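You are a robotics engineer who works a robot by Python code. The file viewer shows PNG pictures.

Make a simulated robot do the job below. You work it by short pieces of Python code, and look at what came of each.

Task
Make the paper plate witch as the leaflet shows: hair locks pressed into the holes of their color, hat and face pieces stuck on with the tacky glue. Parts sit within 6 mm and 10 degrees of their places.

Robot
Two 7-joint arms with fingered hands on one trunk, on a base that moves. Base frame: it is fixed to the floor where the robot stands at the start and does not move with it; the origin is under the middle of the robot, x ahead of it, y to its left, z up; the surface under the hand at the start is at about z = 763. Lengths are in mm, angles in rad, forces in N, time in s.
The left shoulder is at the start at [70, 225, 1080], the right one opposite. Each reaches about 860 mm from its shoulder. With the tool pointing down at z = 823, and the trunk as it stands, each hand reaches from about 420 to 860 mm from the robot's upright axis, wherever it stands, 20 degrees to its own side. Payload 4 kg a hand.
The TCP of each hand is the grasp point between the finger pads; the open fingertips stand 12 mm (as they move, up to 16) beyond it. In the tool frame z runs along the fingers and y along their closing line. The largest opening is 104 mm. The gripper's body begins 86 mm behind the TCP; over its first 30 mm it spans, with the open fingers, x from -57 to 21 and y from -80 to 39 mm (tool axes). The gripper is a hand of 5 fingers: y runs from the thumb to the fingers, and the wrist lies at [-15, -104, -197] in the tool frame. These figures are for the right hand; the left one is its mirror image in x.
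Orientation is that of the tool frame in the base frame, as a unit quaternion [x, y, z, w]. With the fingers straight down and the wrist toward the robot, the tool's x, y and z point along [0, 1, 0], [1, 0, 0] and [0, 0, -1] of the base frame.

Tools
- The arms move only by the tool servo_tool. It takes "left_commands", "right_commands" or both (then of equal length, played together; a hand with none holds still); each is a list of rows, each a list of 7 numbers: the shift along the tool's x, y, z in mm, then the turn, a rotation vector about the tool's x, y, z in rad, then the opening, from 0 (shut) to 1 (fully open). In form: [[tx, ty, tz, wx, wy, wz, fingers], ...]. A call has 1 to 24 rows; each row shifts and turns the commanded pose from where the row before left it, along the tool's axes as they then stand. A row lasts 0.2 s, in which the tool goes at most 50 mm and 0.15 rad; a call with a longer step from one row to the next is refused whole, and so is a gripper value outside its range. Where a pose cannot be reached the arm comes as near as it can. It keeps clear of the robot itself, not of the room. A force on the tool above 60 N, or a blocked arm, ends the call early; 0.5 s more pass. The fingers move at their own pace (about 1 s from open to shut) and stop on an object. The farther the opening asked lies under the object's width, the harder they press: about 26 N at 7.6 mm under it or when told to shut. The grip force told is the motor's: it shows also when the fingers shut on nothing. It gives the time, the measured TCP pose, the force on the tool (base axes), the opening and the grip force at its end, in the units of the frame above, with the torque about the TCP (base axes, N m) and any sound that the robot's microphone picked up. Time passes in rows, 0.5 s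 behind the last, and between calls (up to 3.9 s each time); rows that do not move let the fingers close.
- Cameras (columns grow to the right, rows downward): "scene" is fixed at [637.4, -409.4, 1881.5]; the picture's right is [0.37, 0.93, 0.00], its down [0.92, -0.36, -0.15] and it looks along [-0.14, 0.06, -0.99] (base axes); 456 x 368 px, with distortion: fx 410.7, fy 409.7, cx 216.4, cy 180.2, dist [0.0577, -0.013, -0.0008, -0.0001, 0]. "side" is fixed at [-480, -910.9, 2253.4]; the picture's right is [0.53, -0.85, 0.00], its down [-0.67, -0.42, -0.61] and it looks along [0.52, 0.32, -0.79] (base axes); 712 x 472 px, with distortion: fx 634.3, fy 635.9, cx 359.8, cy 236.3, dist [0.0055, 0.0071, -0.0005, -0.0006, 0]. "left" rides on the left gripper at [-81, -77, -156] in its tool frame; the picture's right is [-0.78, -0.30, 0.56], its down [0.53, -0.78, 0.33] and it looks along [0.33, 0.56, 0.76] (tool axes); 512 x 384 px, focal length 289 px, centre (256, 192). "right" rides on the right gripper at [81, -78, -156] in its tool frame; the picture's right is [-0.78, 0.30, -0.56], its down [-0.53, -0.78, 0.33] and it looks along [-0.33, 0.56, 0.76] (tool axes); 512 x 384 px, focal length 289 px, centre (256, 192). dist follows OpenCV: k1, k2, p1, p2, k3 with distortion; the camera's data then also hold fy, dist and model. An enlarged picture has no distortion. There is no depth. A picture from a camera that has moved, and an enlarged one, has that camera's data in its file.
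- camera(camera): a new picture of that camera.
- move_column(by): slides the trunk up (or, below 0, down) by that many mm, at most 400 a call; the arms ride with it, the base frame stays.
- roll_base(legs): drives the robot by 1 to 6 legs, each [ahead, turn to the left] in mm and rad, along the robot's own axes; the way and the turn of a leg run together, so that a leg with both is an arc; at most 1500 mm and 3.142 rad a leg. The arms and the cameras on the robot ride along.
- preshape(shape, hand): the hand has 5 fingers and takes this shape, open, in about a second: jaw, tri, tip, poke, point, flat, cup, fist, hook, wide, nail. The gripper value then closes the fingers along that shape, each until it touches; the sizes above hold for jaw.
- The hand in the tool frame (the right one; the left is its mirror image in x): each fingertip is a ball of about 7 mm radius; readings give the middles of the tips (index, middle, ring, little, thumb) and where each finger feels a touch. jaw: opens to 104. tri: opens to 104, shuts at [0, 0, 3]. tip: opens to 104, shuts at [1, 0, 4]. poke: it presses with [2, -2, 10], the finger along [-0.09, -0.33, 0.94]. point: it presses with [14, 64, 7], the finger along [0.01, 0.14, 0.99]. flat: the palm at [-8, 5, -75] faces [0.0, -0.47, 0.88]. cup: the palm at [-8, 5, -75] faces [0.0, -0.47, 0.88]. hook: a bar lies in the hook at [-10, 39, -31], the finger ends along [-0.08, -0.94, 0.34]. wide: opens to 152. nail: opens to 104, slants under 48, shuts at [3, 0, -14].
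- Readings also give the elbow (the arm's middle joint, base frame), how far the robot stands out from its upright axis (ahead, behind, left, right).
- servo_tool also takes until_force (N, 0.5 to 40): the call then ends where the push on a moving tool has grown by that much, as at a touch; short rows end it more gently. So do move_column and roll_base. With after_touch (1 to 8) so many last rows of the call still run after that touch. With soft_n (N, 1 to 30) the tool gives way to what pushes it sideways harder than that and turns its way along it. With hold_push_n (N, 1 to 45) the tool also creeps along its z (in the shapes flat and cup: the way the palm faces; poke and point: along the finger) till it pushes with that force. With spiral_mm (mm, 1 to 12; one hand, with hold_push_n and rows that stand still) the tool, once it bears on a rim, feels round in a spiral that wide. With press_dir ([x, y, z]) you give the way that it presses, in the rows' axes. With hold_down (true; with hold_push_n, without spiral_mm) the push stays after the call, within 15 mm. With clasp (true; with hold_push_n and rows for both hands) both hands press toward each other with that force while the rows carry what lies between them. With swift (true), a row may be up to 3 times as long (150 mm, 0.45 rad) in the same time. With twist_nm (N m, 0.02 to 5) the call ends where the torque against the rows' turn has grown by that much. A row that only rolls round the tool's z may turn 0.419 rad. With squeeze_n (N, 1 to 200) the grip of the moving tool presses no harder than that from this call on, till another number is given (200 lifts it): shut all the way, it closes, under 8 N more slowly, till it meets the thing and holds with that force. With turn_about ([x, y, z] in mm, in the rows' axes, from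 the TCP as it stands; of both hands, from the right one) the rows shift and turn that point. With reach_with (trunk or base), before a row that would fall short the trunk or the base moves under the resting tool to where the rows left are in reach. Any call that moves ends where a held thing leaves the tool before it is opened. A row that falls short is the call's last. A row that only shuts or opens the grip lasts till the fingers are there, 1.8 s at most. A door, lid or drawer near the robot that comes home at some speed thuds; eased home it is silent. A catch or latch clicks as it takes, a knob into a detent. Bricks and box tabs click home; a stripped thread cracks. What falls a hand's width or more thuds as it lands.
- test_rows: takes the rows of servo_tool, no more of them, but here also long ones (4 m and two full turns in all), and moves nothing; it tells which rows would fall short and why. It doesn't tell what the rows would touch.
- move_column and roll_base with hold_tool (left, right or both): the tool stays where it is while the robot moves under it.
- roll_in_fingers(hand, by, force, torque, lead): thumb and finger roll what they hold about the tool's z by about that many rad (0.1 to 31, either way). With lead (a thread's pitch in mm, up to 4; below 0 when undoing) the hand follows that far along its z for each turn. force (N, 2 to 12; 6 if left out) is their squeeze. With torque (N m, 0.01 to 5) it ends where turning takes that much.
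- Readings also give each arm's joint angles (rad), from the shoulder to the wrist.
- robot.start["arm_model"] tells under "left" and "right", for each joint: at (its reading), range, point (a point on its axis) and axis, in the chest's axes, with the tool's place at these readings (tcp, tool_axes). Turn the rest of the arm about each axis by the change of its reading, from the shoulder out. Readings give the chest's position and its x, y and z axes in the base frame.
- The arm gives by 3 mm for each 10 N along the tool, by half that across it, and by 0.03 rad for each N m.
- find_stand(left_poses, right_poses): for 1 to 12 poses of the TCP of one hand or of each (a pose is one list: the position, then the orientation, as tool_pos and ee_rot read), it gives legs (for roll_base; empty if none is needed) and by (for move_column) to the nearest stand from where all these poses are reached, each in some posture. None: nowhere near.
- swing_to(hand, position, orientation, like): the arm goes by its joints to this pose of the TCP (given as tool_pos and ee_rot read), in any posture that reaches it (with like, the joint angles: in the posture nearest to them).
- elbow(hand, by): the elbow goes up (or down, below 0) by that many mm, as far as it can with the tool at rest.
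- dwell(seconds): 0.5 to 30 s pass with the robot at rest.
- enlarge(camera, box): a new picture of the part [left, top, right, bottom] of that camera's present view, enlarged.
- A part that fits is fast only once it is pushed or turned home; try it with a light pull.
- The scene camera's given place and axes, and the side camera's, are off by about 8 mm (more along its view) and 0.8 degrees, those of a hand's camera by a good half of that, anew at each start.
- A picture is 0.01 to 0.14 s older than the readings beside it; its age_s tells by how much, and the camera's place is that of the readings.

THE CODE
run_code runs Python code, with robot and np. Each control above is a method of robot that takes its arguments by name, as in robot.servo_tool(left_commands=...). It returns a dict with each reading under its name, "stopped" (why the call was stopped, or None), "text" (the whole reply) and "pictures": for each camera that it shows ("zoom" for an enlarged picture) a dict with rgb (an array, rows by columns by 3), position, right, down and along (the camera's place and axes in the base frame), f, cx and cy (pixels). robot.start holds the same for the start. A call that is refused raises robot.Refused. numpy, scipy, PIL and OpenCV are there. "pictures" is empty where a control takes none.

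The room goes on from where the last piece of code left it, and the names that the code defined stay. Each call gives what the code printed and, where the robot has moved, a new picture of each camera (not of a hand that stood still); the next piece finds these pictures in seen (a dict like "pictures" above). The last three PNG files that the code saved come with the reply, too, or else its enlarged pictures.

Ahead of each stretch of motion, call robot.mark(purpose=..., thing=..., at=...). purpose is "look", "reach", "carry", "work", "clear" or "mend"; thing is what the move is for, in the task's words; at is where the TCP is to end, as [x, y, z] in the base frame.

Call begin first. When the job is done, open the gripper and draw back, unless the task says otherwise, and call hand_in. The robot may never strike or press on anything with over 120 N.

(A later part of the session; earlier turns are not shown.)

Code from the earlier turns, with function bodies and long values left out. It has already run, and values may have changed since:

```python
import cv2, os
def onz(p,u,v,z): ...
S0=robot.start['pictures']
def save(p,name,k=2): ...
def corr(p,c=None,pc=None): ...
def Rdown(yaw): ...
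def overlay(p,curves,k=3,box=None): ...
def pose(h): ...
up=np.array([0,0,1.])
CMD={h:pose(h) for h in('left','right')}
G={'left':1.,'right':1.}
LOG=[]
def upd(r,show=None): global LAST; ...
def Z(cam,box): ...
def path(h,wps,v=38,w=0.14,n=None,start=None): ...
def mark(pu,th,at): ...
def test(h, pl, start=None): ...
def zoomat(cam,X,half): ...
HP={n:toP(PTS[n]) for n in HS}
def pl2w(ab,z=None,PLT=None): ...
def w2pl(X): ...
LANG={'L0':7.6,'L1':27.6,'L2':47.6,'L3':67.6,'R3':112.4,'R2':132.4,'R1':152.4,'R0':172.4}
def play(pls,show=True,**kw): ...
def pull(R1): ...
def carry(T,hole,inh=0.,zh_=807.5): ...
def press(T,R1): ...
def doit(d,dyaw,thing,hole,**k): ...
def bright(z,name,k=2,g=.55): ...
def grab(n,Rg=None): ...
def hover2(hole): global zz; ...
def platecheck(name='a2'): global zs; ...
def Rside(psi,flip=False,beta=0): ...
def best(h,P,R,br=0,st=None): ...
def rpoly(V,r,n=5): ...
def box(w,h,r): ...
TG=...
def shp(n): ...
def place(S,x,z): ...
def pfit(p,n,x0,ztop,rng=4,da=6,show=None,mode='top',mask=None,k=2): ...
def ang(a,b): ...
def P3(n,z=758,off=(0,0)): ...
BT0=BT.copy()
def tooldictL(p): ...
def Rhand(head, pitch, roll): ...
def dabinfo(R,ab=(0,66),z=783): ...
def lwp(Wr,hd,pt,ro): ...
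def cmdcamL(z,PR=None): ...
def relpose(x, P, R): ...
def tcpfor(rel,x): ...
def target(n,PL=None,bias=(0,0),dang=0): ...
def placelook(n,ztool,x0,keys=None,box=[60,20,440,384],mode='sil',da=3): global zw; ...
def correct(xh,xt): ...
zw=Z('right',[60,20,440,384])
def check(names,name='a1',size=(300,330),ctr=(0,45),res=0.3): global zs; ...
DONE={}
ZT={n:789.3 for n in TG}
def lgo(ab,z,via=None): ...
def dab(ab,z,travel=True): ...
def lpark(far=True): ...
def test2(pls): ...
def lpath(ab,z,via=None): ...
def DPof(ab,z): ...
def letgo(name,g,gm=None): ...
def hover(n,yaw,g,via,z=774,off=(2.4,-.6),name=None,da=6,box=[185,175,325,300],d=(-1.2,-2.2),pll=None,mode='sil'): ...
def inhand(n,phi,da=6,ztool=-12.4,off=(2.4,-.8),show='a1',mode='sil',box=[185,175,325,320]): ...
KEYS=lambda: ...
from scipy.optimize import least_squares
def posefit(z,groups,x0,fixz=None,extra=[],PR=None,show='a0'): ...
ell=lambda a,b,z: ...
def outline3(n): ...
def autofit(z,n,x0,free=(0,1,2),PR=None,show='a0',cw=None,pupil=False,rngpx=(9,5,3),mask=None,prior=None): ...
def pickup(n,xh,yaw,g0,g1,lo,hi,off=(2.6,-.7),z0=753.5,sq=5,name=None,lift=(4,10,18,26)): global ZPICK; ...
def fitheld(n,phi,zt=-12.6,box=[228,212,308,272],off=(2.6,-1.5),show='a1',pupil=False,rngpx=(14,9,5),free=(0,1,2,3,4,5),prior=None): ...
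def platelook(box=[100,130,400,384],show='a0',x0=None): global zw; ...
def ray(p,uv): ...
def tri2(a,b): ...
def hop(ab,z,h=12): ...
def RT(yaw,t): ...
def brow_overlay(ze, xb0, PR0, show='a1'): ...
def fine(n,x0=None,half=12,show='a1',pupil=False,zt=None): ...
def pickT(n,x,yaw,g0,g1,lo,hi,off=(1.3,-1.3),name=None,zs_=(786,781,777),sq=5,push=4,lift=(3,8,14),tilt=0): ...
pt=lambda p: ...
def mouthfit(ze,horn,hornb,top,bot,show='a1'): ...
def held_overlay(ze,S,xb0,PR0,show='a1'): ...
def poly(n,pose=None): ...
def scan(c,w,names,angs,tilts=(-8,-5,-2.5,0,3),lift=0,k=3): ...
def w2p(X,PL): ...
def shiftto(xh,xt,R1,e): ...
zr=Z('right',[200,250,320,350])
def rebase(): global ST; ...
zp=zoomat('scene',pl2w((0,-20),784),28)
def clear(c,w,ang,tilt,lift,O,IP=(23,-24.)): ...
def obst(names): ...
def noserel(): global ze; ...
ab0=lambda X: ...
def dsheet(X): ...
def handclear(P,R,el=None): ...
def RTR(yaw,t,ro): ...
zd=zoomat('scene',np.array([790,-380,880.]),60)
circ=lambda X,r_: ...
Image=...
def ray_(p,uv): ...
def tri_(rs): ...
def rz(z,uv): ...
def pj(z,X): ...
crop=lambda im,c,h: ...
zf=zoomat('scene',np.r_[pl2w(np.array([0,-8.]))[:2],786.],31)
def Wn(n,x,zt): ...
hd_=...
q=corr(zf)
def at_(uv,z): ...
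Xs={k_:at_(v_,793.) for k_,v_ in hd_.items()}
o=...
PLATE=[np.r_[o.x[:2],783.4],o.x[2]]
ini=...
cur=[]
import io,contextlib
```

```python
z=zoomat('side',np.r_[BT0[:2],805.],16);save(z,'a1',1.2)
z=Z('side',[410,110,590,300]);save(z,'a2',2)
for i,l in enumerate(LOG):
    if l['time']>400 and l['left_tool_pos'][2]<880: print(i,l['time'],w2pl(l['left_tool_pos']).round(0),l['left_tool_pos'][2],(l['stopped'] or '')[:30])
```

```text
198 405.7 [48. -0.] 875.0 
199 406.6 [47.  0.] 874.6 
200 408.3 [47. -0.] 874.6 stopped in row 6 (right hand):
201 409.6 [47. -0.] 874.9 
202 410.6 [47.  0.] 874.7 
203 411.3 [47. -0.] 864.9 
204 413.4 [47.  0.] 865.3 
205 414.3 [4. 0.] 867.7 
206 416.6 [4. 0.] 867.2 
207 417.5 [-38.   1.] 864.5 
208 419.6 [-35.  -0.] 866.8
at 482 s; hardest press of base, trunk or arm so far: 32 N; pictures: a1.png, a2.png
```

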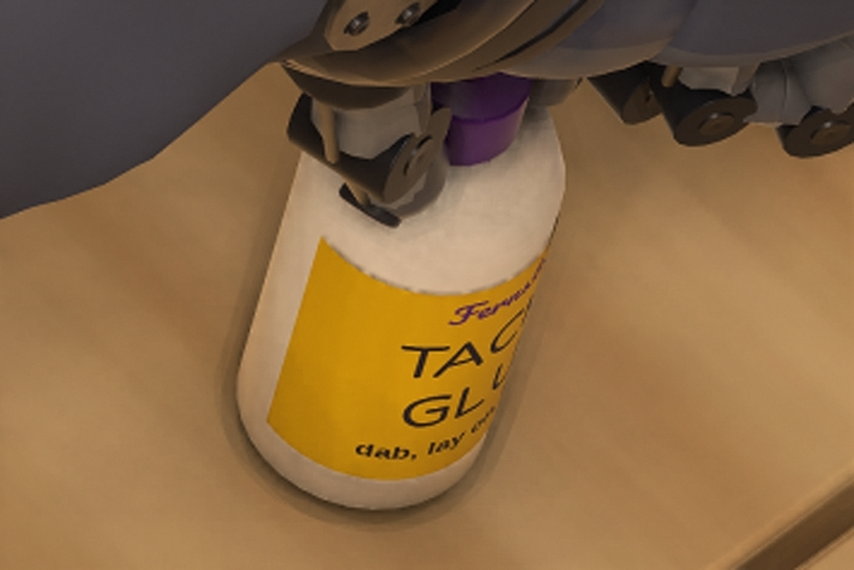

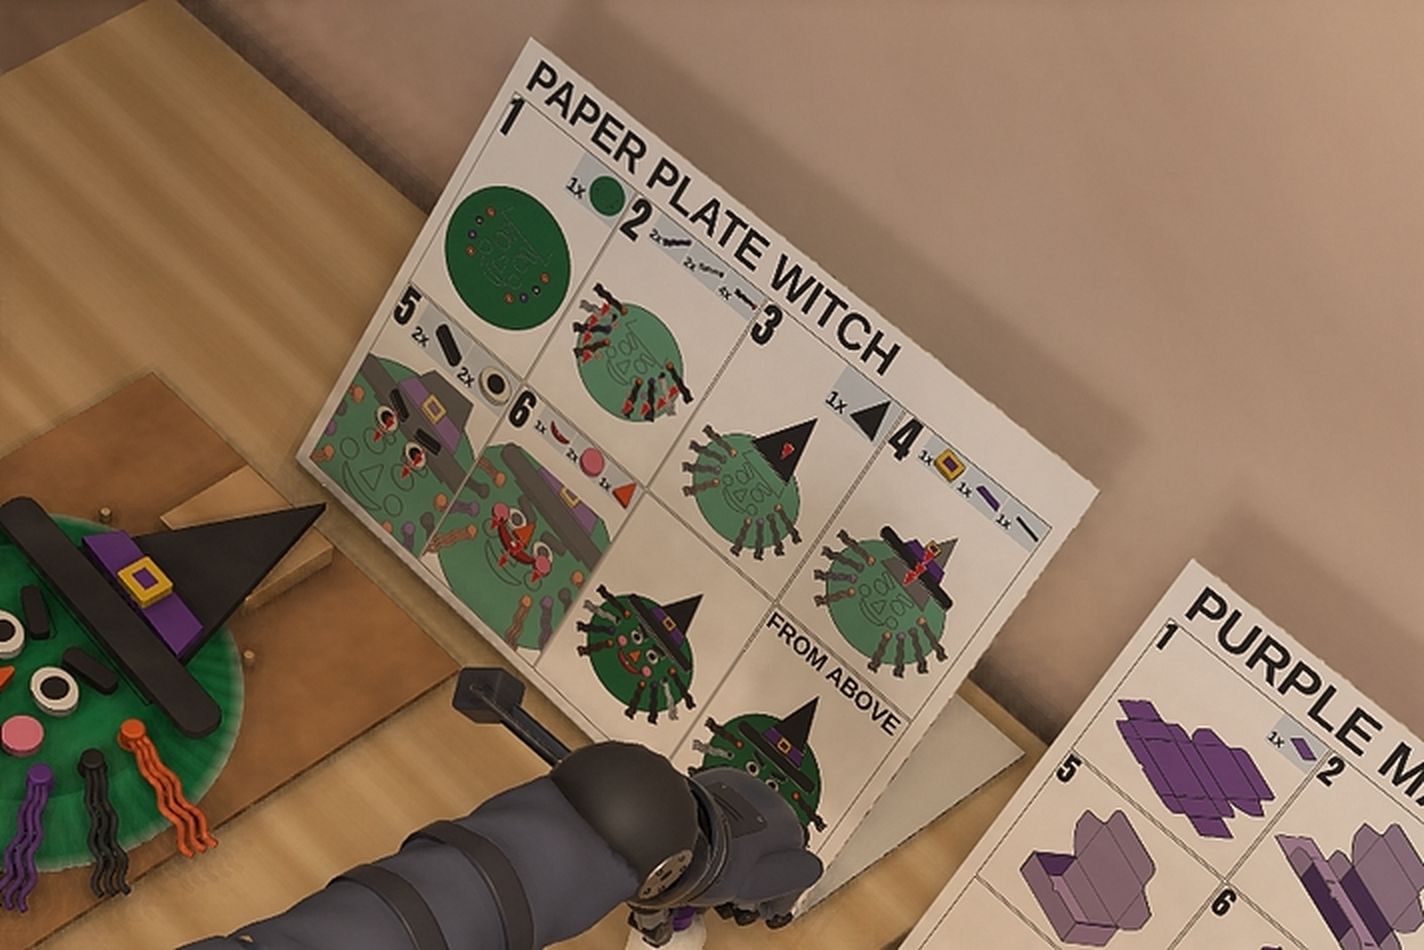

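```python
cands=[]
def walk(nm,v,d=0):
    if isinstance(v,dict):
        if 'rgb' in v and isinstance(v['rgb'],np.ndarray): cands.append((nm,v['rgb']))
        elif d<3:
            for k_,w_ in list(v.items()): walk(f'{nm}.{k_}',w_,d+1)
    elif isinstance(v,(list,tuple)) and d<3 and len(v)<400:
        for i_,w_ in enumerate(v): walk(f'{nm}[{i_}]',w_,d+1)
for k_,v_ in list(globals().items()):
    if not k_.startswith('_') and k_!='cands': walk(k_,v_)
seen_=set();out=[]
for nm,im in cands:
    if id(im) in seen_: continue
    seen_.add(id(im));h_=cv2.cvtColor(np.ascontiguousarray(im),cv2.COLOR_RGB2HSV)
    m_=(h_[...,0]>17)&(h_[...,0]<28)&(h_[...,1]>190)&(h_[...,2]>70)
    out.append((int(m_.sum()),nm,im))
out.sort(key=lambda x:-x[0]);print([(a,b) for a,b,c in out[:14]],len(out))
tiles=[cv2.resize(im,(456,342)) for a,b,im in out[:9]]
save(np.vstack([np.hstack(tiles[i:i+3]) for i in (0,3,6)]),'a1',1)
robot.camera(camera='scene');
import glob;print(len(glob.glob('*.png')))
```

```text
[(16061, 'z9'), (13138, 'zbot'), (3806, 'z6'), (2572, 'obsH.cheekR[1][0]'), (2244, 'z2'), (1869, 'zn1'), (1827, 'obsH.k4[3][0]'), (1719, 'zn2'), (1357, 'obsH.brdFL[1][0]'), (1276, 'OBS[168][1]'), (1012, 'z4'), (948, 'zg'), (697, 'cw'), (672, 'sd')] 64
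13
at 482 s; hardest press of base, trunk or arm so far: 32 N; pictures: a1.png
```

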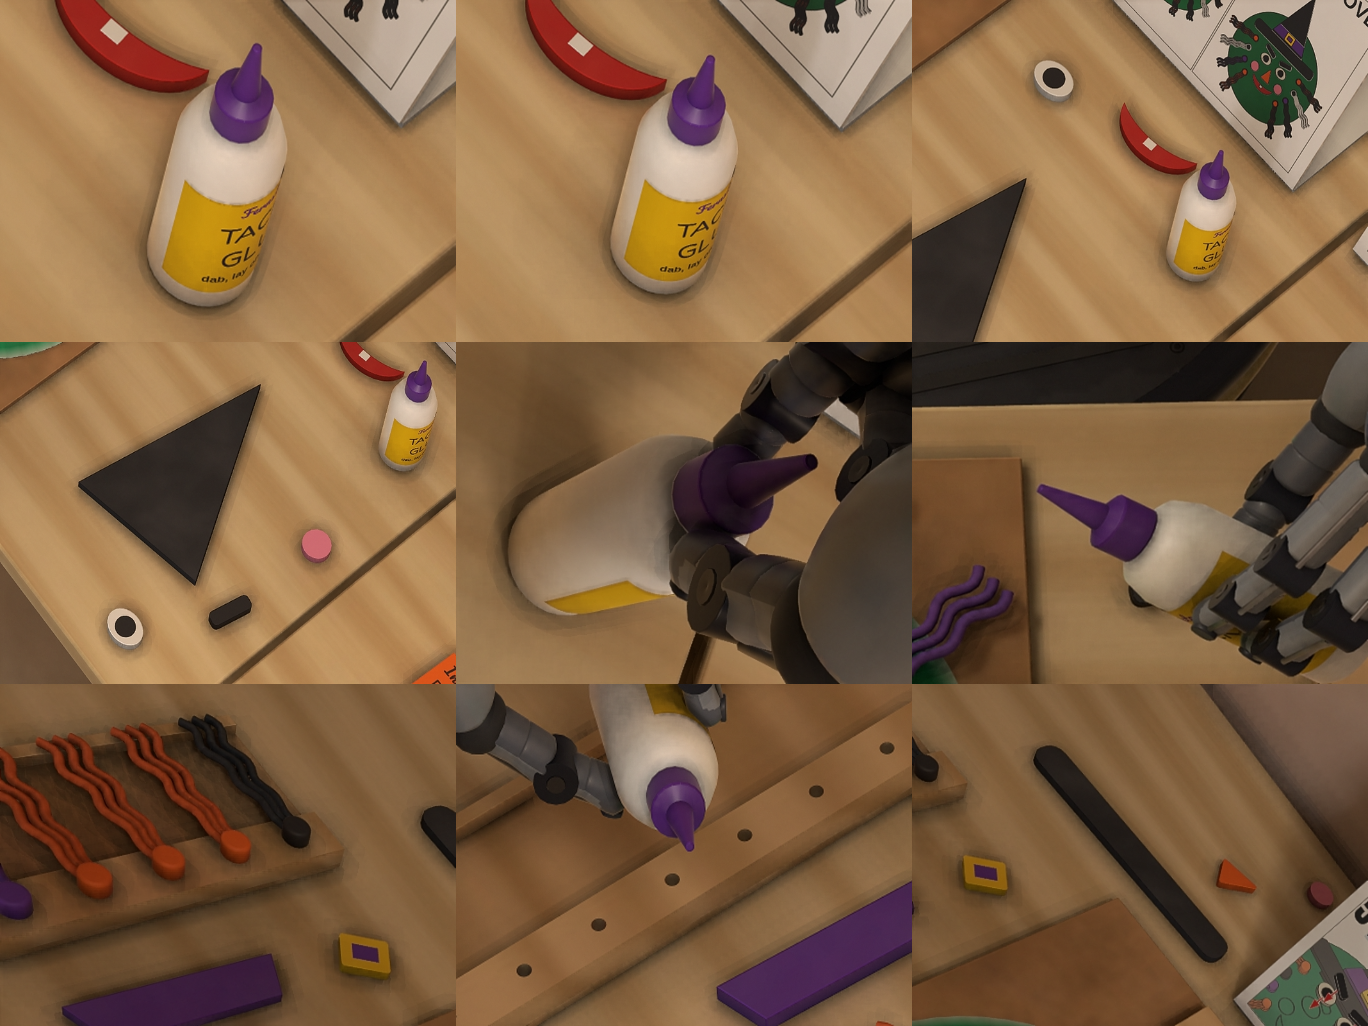

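```python
Pc,Rc=CMD['right'];PB=Pc.copy()
R50=Rdown(-50);print(handclear(Pc,R50))
pl=path('right',[(Pc+2.5*up,Rdown(-24),0.,10),(Pc+4*up,R50,0.)])
print(len(pl),test('right',pl))
mark('look','tacky glue',Pc+4*up)
r=play({'right':pl})
z=zoomat('side',np.r_[BT0[:2],800.],13);save(z,'a1',1.3)
```

```text
(np.float64(93.0), 5, np.float64(251.0))
4 every row is in reach
t=483.6 stop=None right P=[ 463.7 -734.4  855.5] yaw=-50.2 d=[-0.21 -1.04  0.  ] F=[-0.7, 0.3, 0.8] op=12.9 gf=5.5 {'right_touch': [[1.7, 7.7, 3.6], None, None, None, [0.3, -10.6, 3.3]]}
at 484 s; hardest press of base, trunk or arm so far: 32 N; pictures: scene, right, side, a1.png
```

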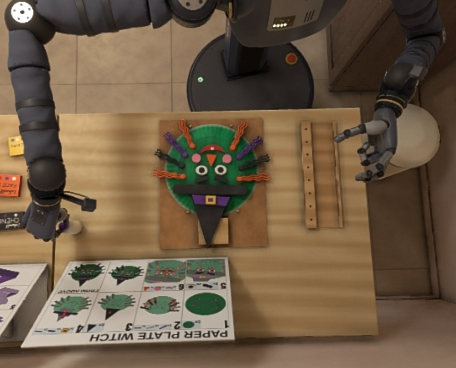

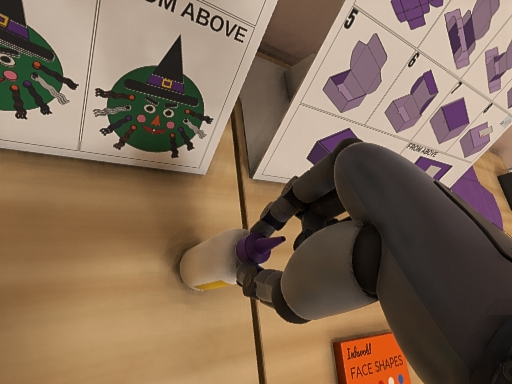

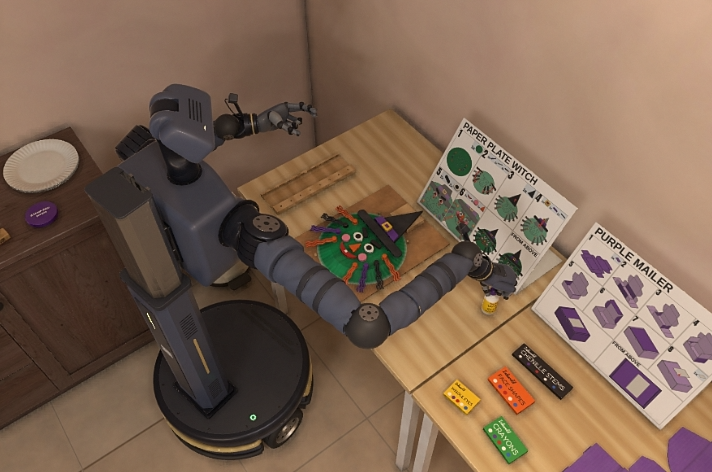

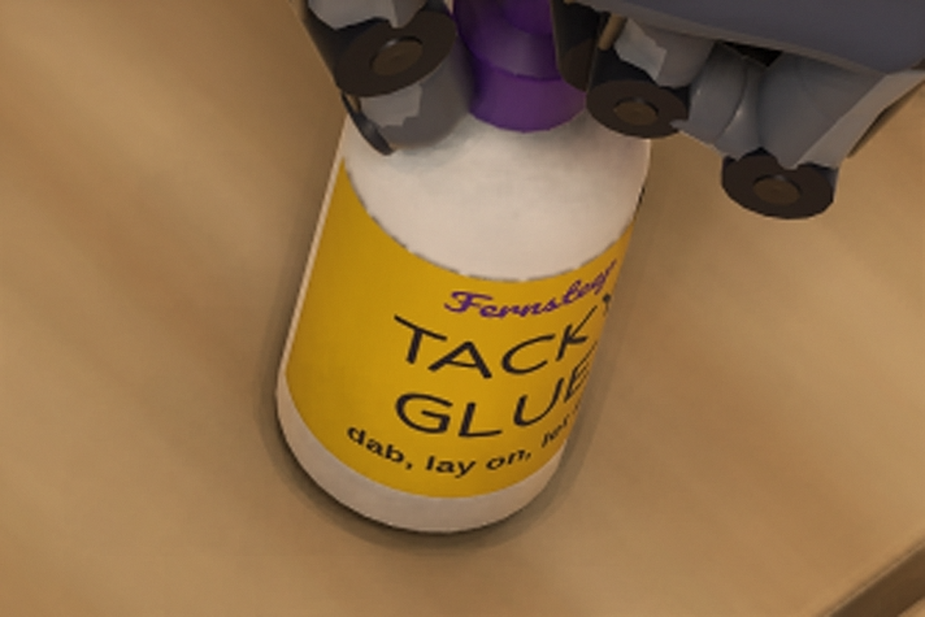

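```python
R18=Rdown(-18)
mark('carry','tacky glue',PB)
pl=path('right',[(PB+3.5*up,R18,0.)])
pl+=[(PB+dz*up,R18,0.) for dz in (1.8,0.3,-1.2,-2.7)]
r=play({'right':pl},until_force=2.0)
print(r['stopped'],r['right_touch'],r['right_ft_force'])
z=zoomat('side',np.r_[BT0[:2],805.],16);save(z,'a1',1.2)
```

```text
t=485.7 stop=stopped in row 8 (ri right P=[ 462.5 -734.9  851.5] yaw=-18.2 d=[-1.41 -1.54  0.  ] F=[0.4, -0.4, 0.1] op=14.9 gf=6.1 {'right_touch': [[1.4, 8.1, 4.0], None, None, None, [2.1, -11.9, 2.9]]}
stopped in row 8 (right hand): the force on the tool changed by as much as was asked; the commanded pose now lies on the row's line, as far along as the tool got [[1.4, 8.1, 4.0], None, None, None, [2.1, -11.9, 2.9]] [0.4, -0.4, 0.1]
at 486 s; hardest press of base, trunk or arm so far: 32 N; pictures: scene, right, side, a1.png
```

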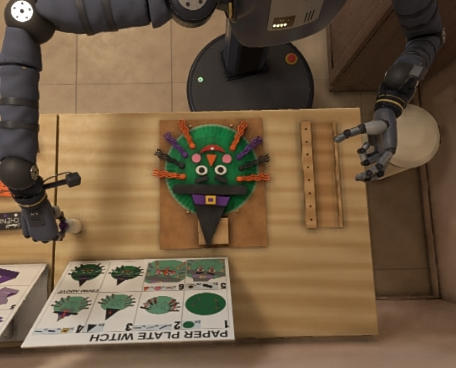

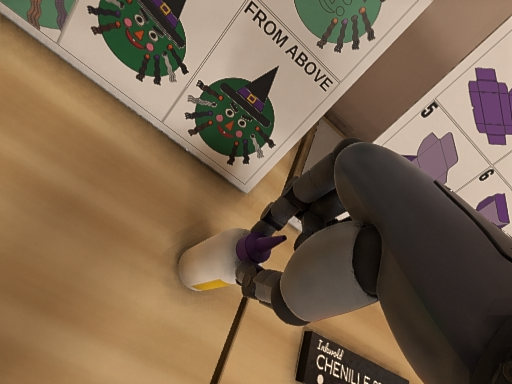

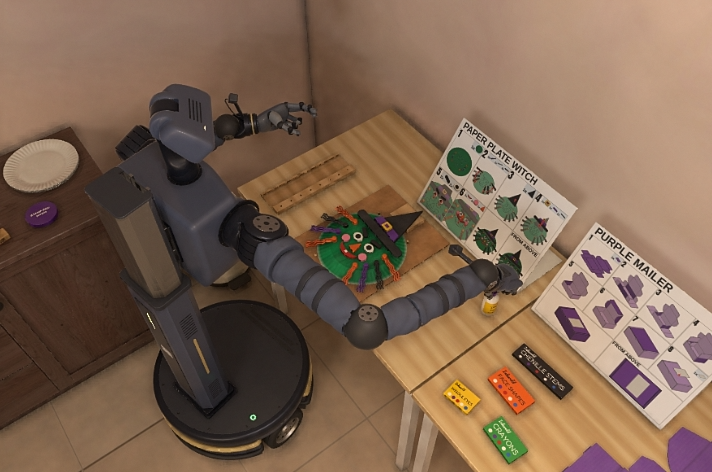

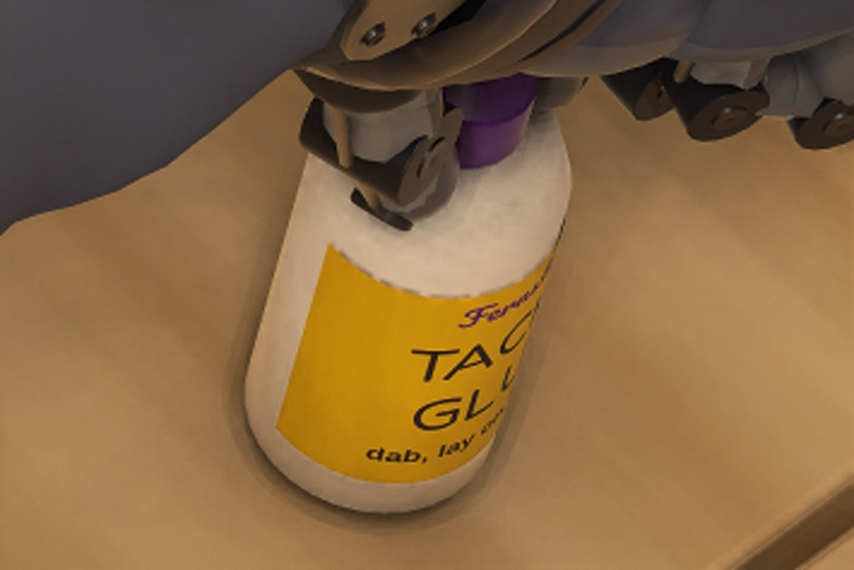

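```python
P,R=pose('right');Pc,Rc=CMD['right'];Pc=Pc+0.6*(P-Pc);CMD['right']=(Pc,Rc)
END=np.array([430,-690,985.])
mark('clear','tacky glue',END)
pl=[(Pc,Rc,.25),(Pc,Rc,.40)]
G0_=G['right'];G['right']=.40
pl+=path('right',[(Pc+10*up,Rc,.45,10),(Pc+62*up,Rc,.6,24),(END,Rc,.8,30)])
G['right']=G0_
print(test('right',pl))
r=play({'right':pl})
z=zoomat('side',np.r_[BT0[:2],820.],24);save(z,'a1',1.2)
ps_=[]
for k_,v_ in list(globals().items()):
    if isinstance(v_,dict) and 'rgb' in v_ and 'pid' in v_: ps_.append((v_['pid'],k_,v_['cam']))
print(sorted(ps_,key=lambda x:str(x[0])))
```

```text
every row is in reach
t=489.2 stop=None right P=[ 430.2 -688.9  985.6] yaw=-18.4 d=[0.2 1.1 0.6] F=[-1.2, -0.6, 0.1] op=83.7 gf=0.1 {}
[('cmd', 'cw', 'right'), ('cmd', 'zw3c', 'right'), ('cmd', 'cr', 'right'), ('cmd', 'ce', 'right'), ('left0', 'z4', 'left'), ('left0', 'z12', 'left'), ('left236', 'zl', 'left'), ('right0', 'z5', 'right'), ('right0', 'z11', 'right'), ('right0', 'z14', 'right'), ('right0', 'z15', 'right'), ('right0', 'za', 'right'), ('right109', 'zc', 'right'), ('right11', 'zc2', 'right'), ('right180', 'zz', 'right'), ('right212', 'zr', 'right'), ('right231', 'zw', 'right'), ('right236', 'ze', 'right'), ('right69', 'zb', 'right'), ('right7', 'zh', 'right'), ('right74', 'zw2', 'right'), ('right76', 'zw3', 'right'), ('right8', 'zk', 'right'), ('right83', 'zg', 'right'), ('scene', 'p', 'scene'), ('scene', 'z3', 'scene'), ('scene', 'z10', 'scene'), ('scene', 'zbs', 'scene'), ('scene', 'zq', 'scene'), ('scene', 'zn1', 'scene'), ('scene', 'zp', 'scene'), ('scene', 'zd', 'scene'), ('scene', 'zf', 'scene'), ('side', 'z6', 'side'), ('side', 'z7', 'side'), ('side', 'z8', 'side'), ('side', 'z9', 'side'), ('side', 'z13', 'side'), ('side', 'z', 'side'), ('side', 'zs', 'side'), ('side', 'zbot',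 'side'), ('side', 'zn2', 'side')]
at 489 s; hardest press of base, trunk or arm so far: 32 N; pictures: scene, right, side, a1.png
```

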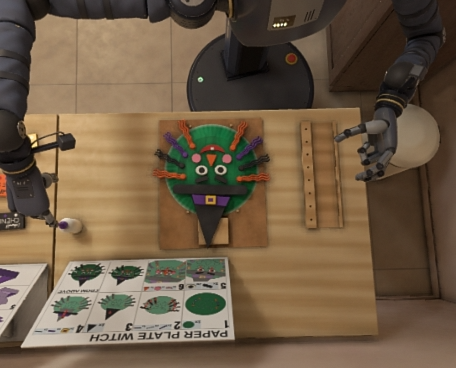

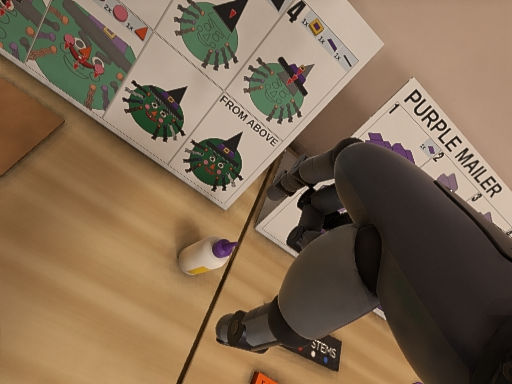

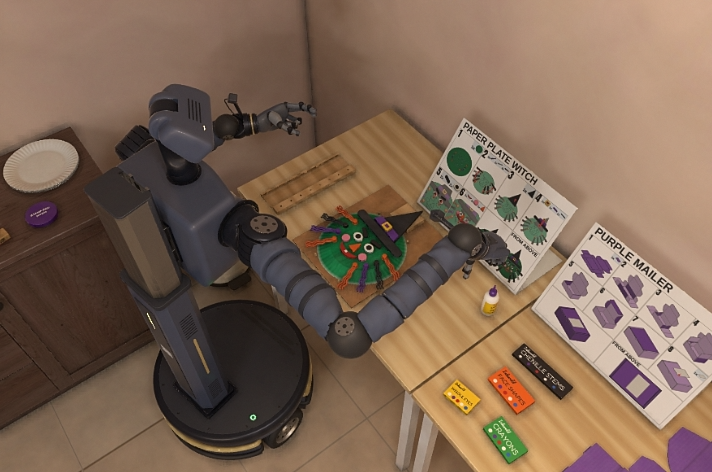

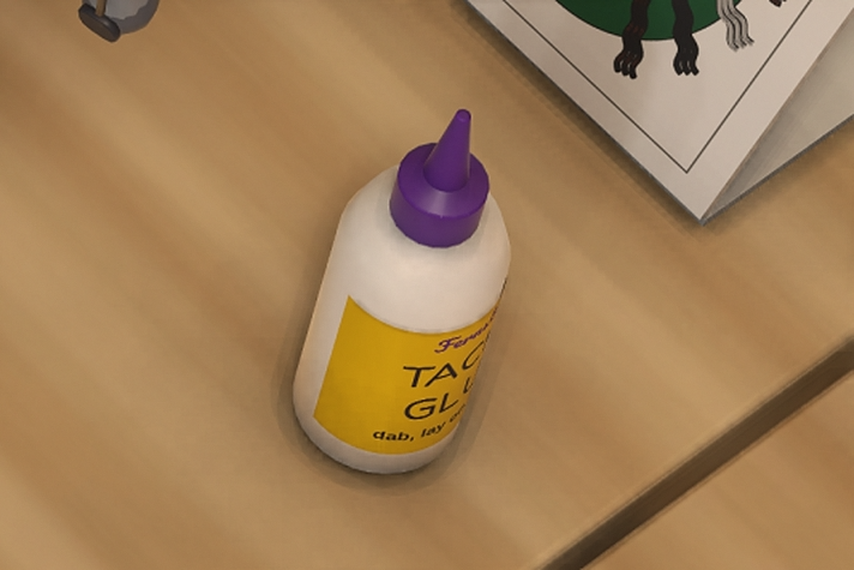

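```python
tiles=[cv2.resize(v_['rgb'],(600,450),interpolation=cv2.INTER_CUBIC) for v_ in (zd,zw,zr,zp)]
save(np.vstack([np.hstack(tiles[:2]),np.hstack(tiles[2:])]),'a1',1)
z=zoomat('side',np.r_[pl2w(np.array([0,-10.]))[:2],786.],32);save(z,'a2',2)
z=zoomat('scene',np.r_[pl2w(np.array([26,33.]))[:2],786.],9);save(z,'a3',1.5)
```

```text
at 489 s; hardest press of base, trunk or arm so far: 32 N; pictures: a1.png, a2.png, a3.png
```

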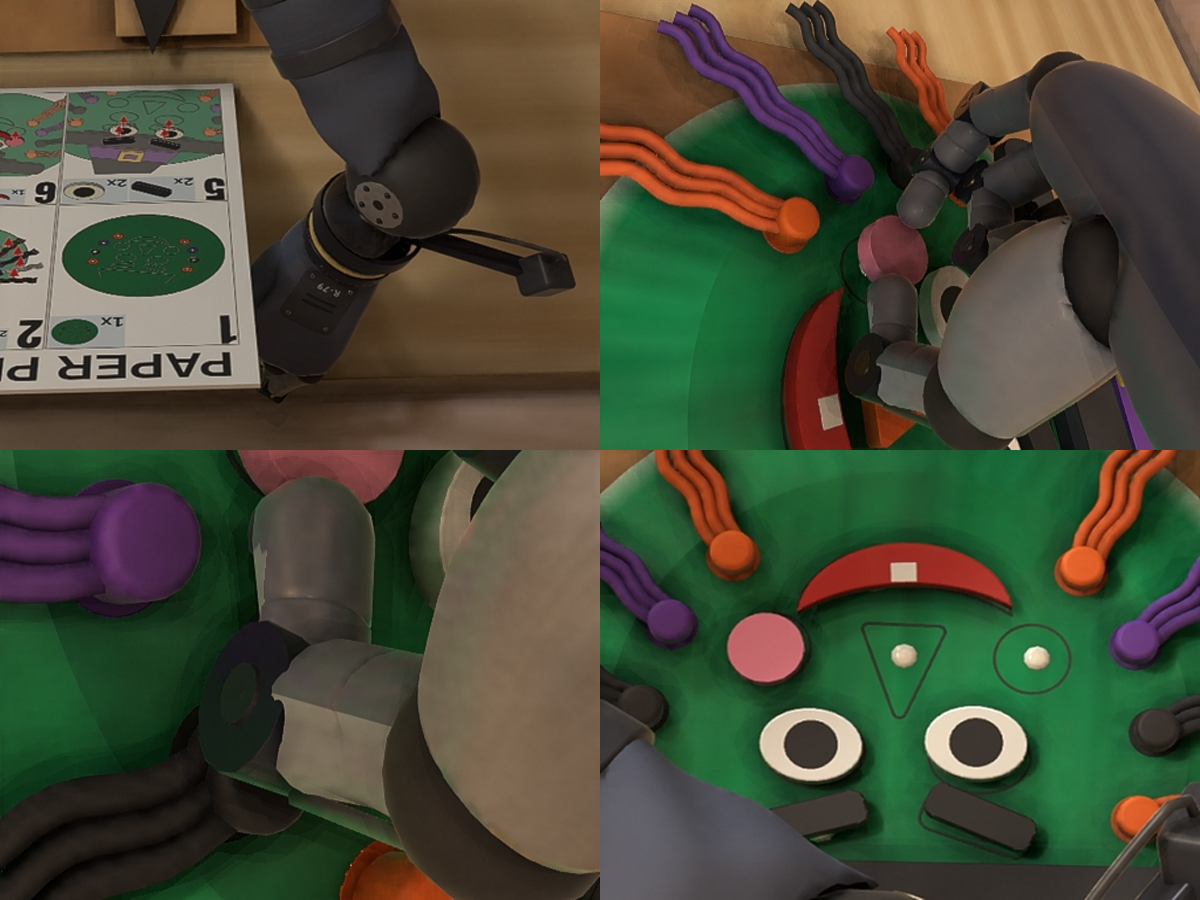

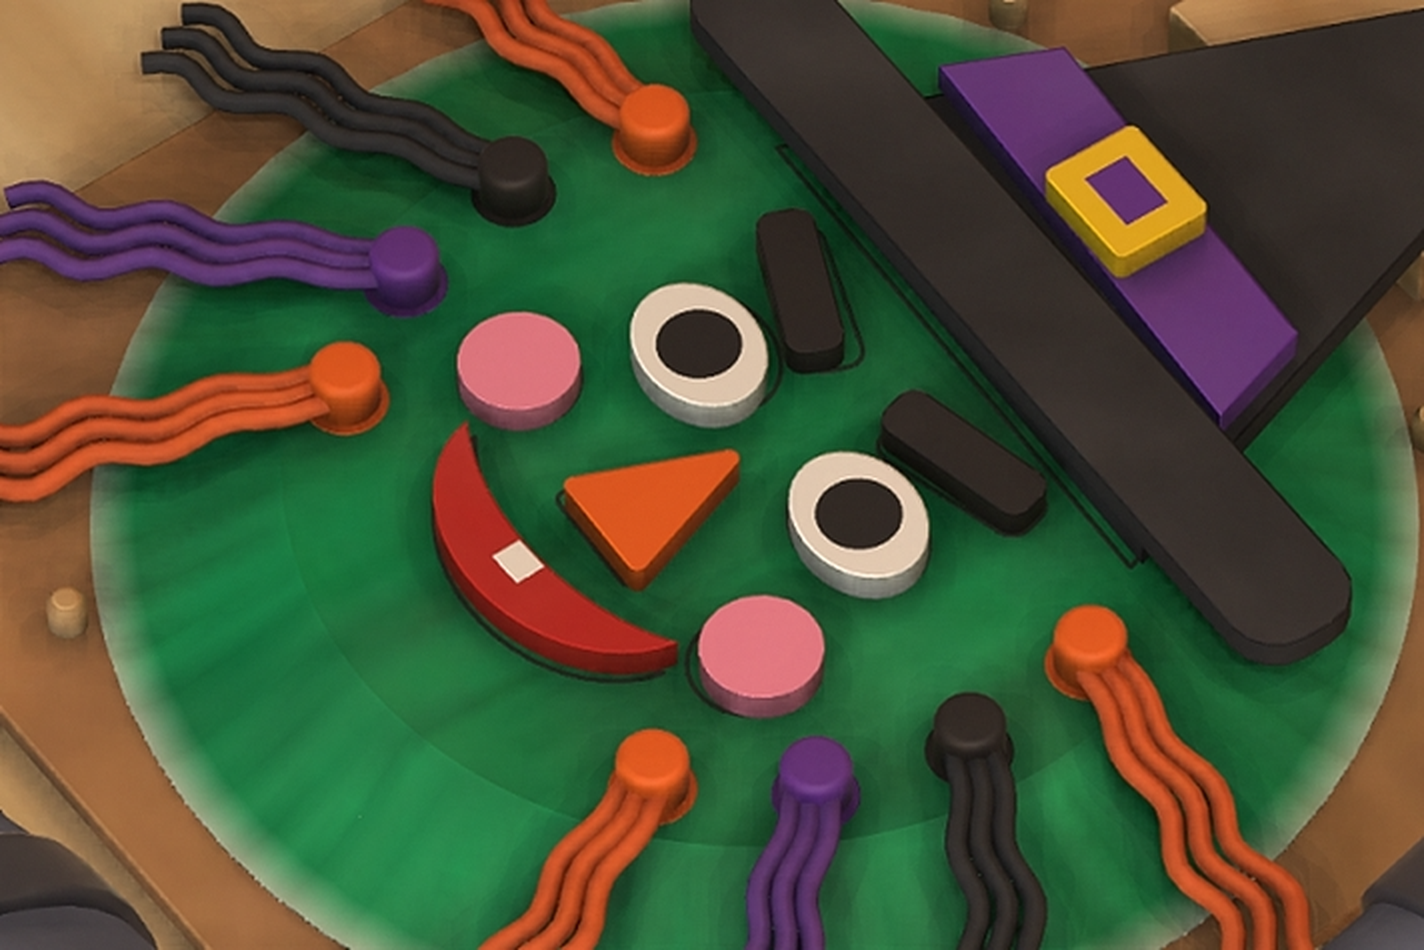

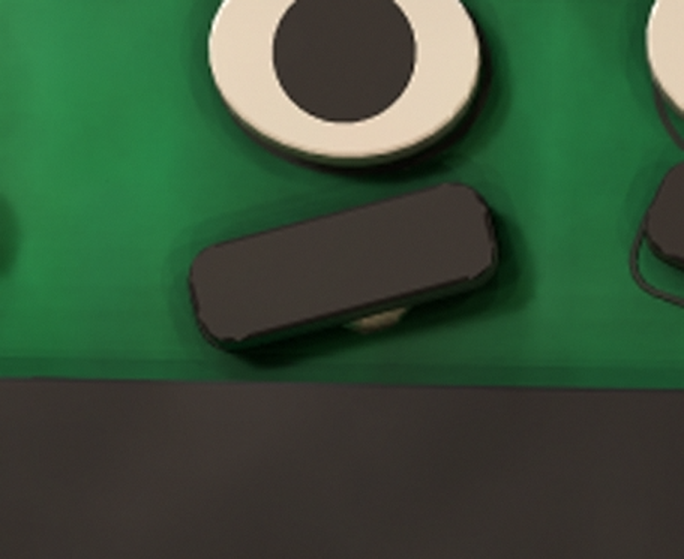

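```python
mark('clear','paper plate witch',CMD['right'][0])
r=upd(robot.dwell(seconds=30))
print(r['time'],r.get('left_touch'),r.get('right_touch'),r.get('sound'))
for n in TG:
    if n=='hat': continue
    d=DONE[n];x0=np.r_[pl2w(d[:2])[:2],PLATE[1]+d[2]]
    fine(n,x0=x0,half={'brim':32,'band':18,'mouth':14}.get(n,12),show=None,pupil=n.startswith('eye'))
sc=robot.camera(camera='scene')['pictures']['scene'];sd=robot.camera(camera='side')['pictures']['side']
save(np.hstack([S0['scene']['rgb'],sc['rgb']]),'a1',1.6)
save(np.vstack([S0['side']['rgb'],sd['rgb']]),'a2',1.5)
z=zoomat('scene',np.r_[PLATE[0][:2]+np.array([30,-14]),786.],72);save(np.ascontiguousarray(z['rgb'][::-1,::-1]),'a3',2)
```

```text
519.2 None None None
brim off [ 2.47 -1.08] 2.7 angle 1.5
band off [-0.61 -0.2 ] 0.6 angle -1.8
buckle off [-0.97 -0.81] 1.3 angle 1.1
browL off [-0.77 -2.66] 2.8 angle -3.4
browR off [0.05 0.09] 0.1 angle -1.0
eyeL off [ 1.51 -4.34] 4.6 angle -5.8
eyeR off [ 1.12 -1.13] 1.6 angle -3.4
cheekL off [ 0.51 -1.03] 1.2 angle 0.0
cheekR off [2.05 0.96] 2.3 angle 0.0
nose off [ 1.92 -0.29] 1.9 angle 0.2
mouth off [ 1.08 -1.23] 1.6 angle 3.9
at 519 s; hardest press of base, trunk or arm so far: 32 N; pictures: scene, side, a1.png, a2.png, a3.png
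```

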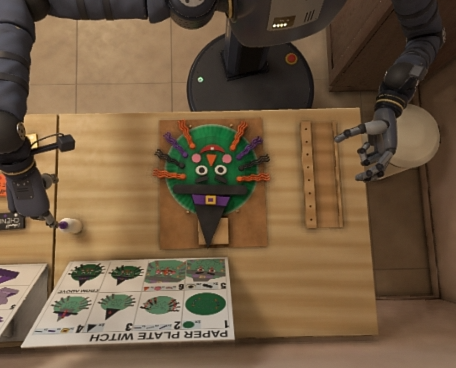

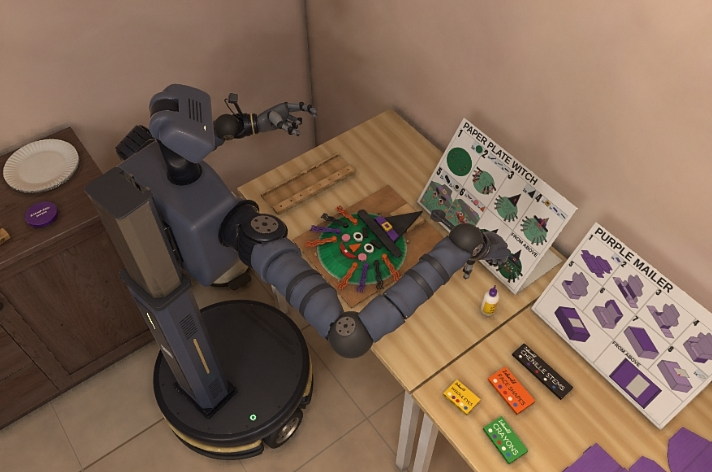

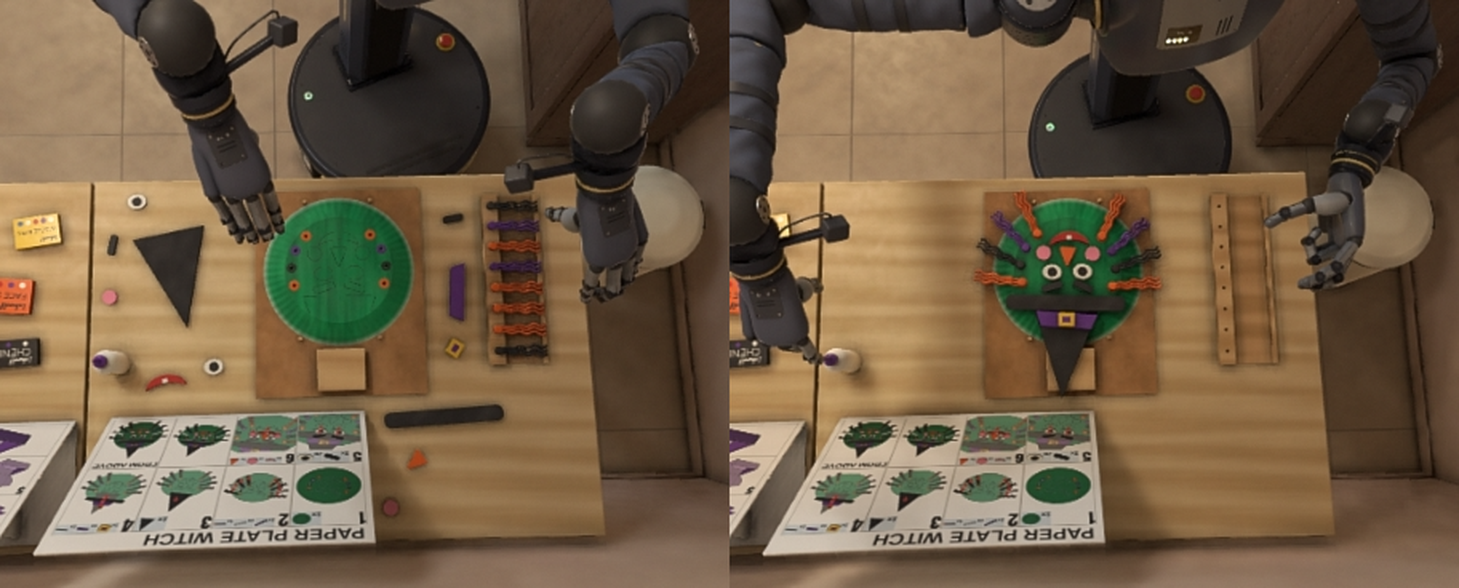

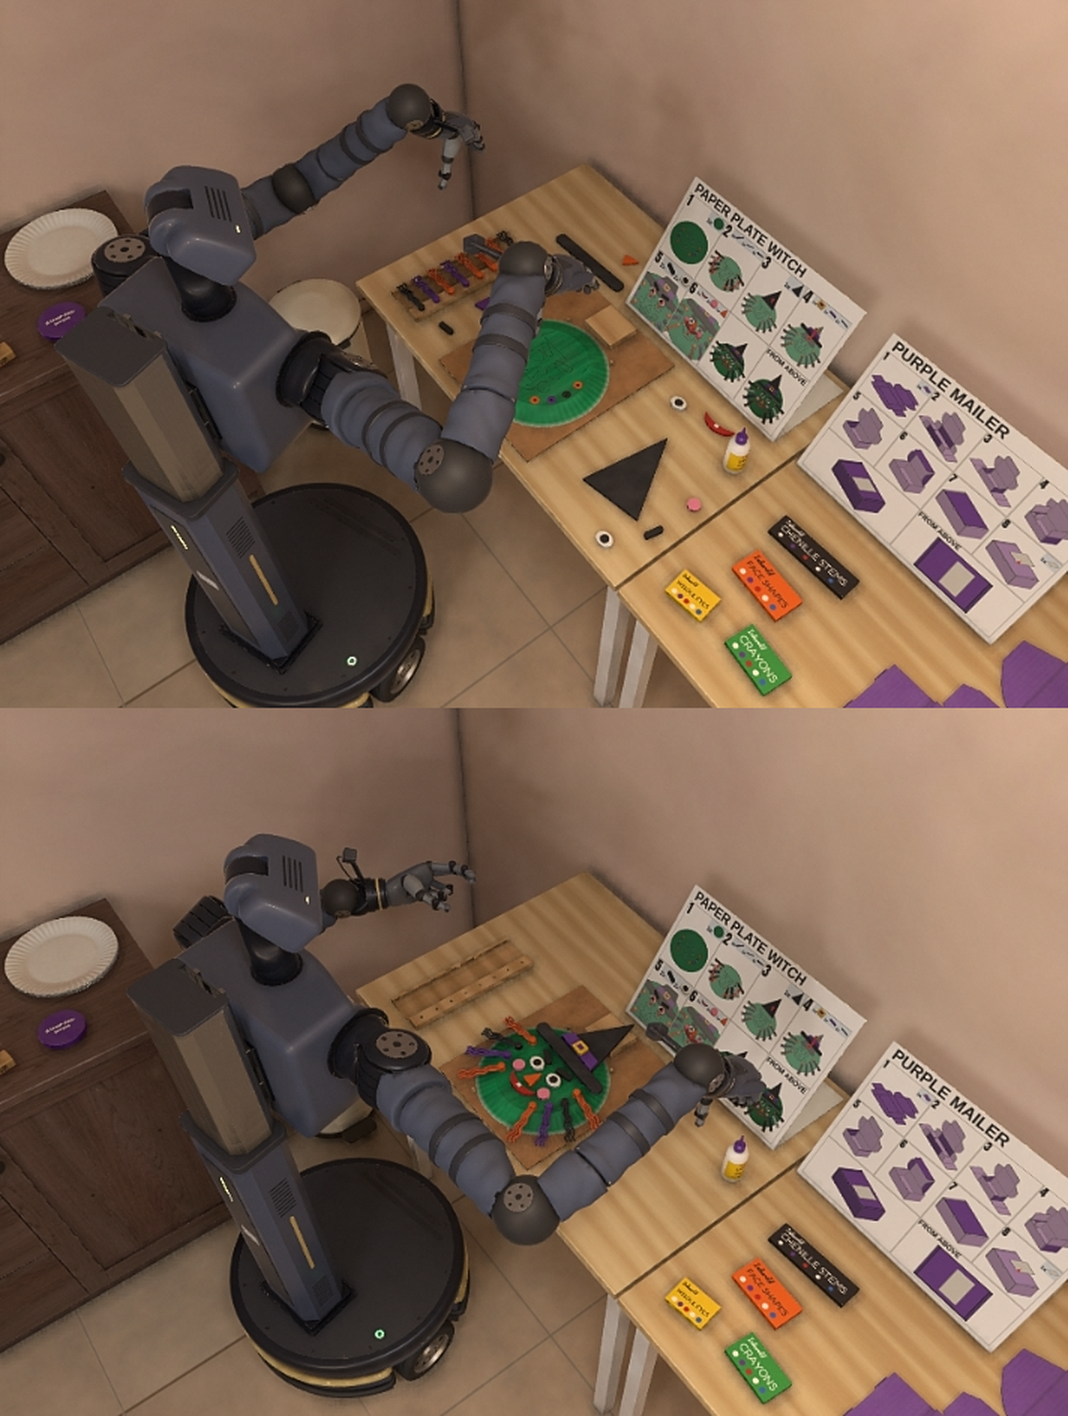

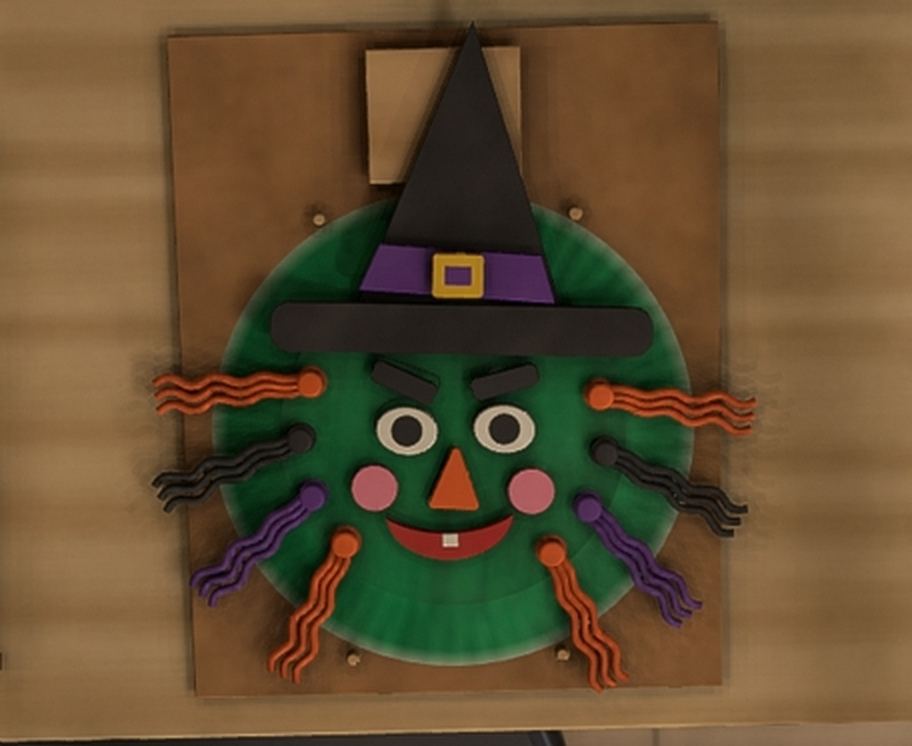

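```python
print(LANG)
q=corr(z);H_,W_=z['rgb'].shape[:2]
def at2(uv,zz):
    o_,d_=ray_(q,(W_-1-(uv[0]-.5)/2,H_-1-(uv[1]-.5)/2));return w2pl(o_+d_*(zz-o_[2])/d_[2])
for k_,(h_,t_) in {'L0':((311,383),(155,396)),'L1':((301,438),(158,495)),'L2':((313,496),(202,594)),'L3':((345,544),(287,676)),'R0':((601,396),(755,415)),'R1':((604,452),(738,521)),'R2':((589,509),(689,615)),'R3':((551,552),(610,683))}.items():
    d_=at2(t_,791.)-at2(h_,793.);print(k_,at2(h_,793.).round(1),'droop',round(np.degrees(np.arctan2(-d_[1],abs(d_[0]))),1))
zl_=robot.enlarge(camera='right',box=[165,120,265,200])['pictures']['zoom'];save(zl_,'a1',2)
```

```text
{'L0': 7.6, 'L1': 27.6, 'L2': 47.6, 'L3': 67.6, 'R3': 112.4, 'R2': 132.4, 'R1': 152.4, 'R0': 172.4}
L0 [-75.2  26.4] droop 7.4
L1 [-79.5  -3.1] droop 24.5
L2 [-72.2 -34.1] droop 44.3
L3 [-54.4 -59.4] droop 68.8
R0 [77.4 25.9] droop 4.9
R1 [80.6 -3.9] droop 25.3
R2 [ 74.2 -34.9] droop 44.7
R3 [ 55.2 -59.1] droop 63.6
at 519 s; hardest press of base, trunk or arm so far: 32 N; pictures: a1.png
```

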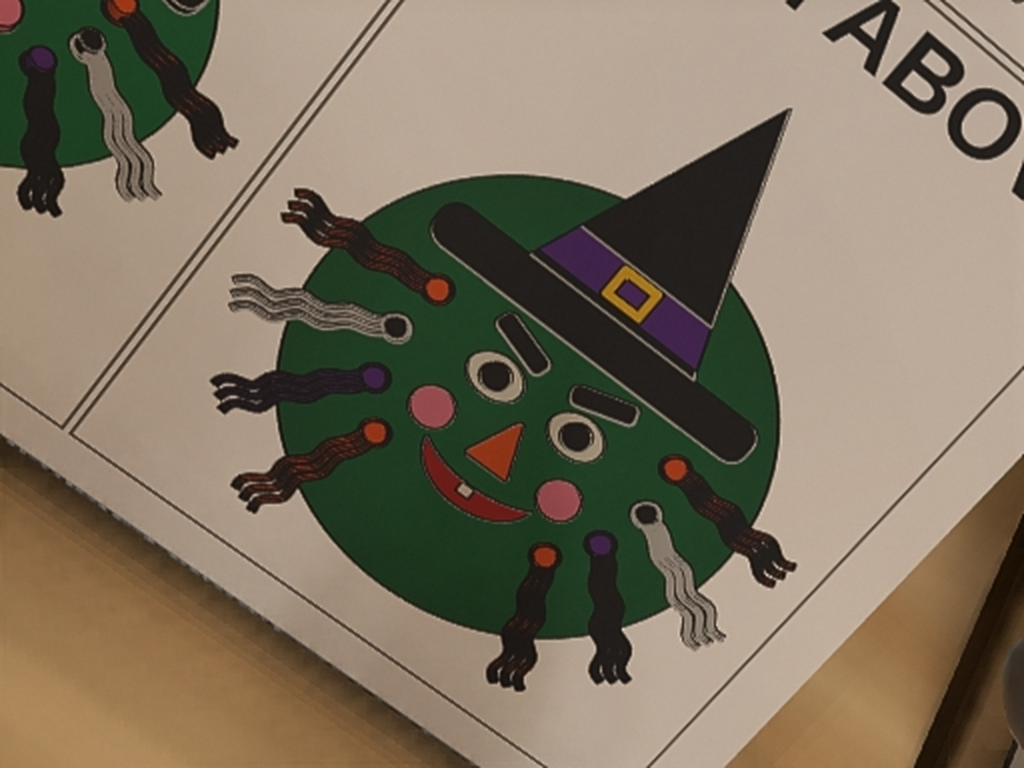

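Request:
hand_in()

```text
Handed in.
```

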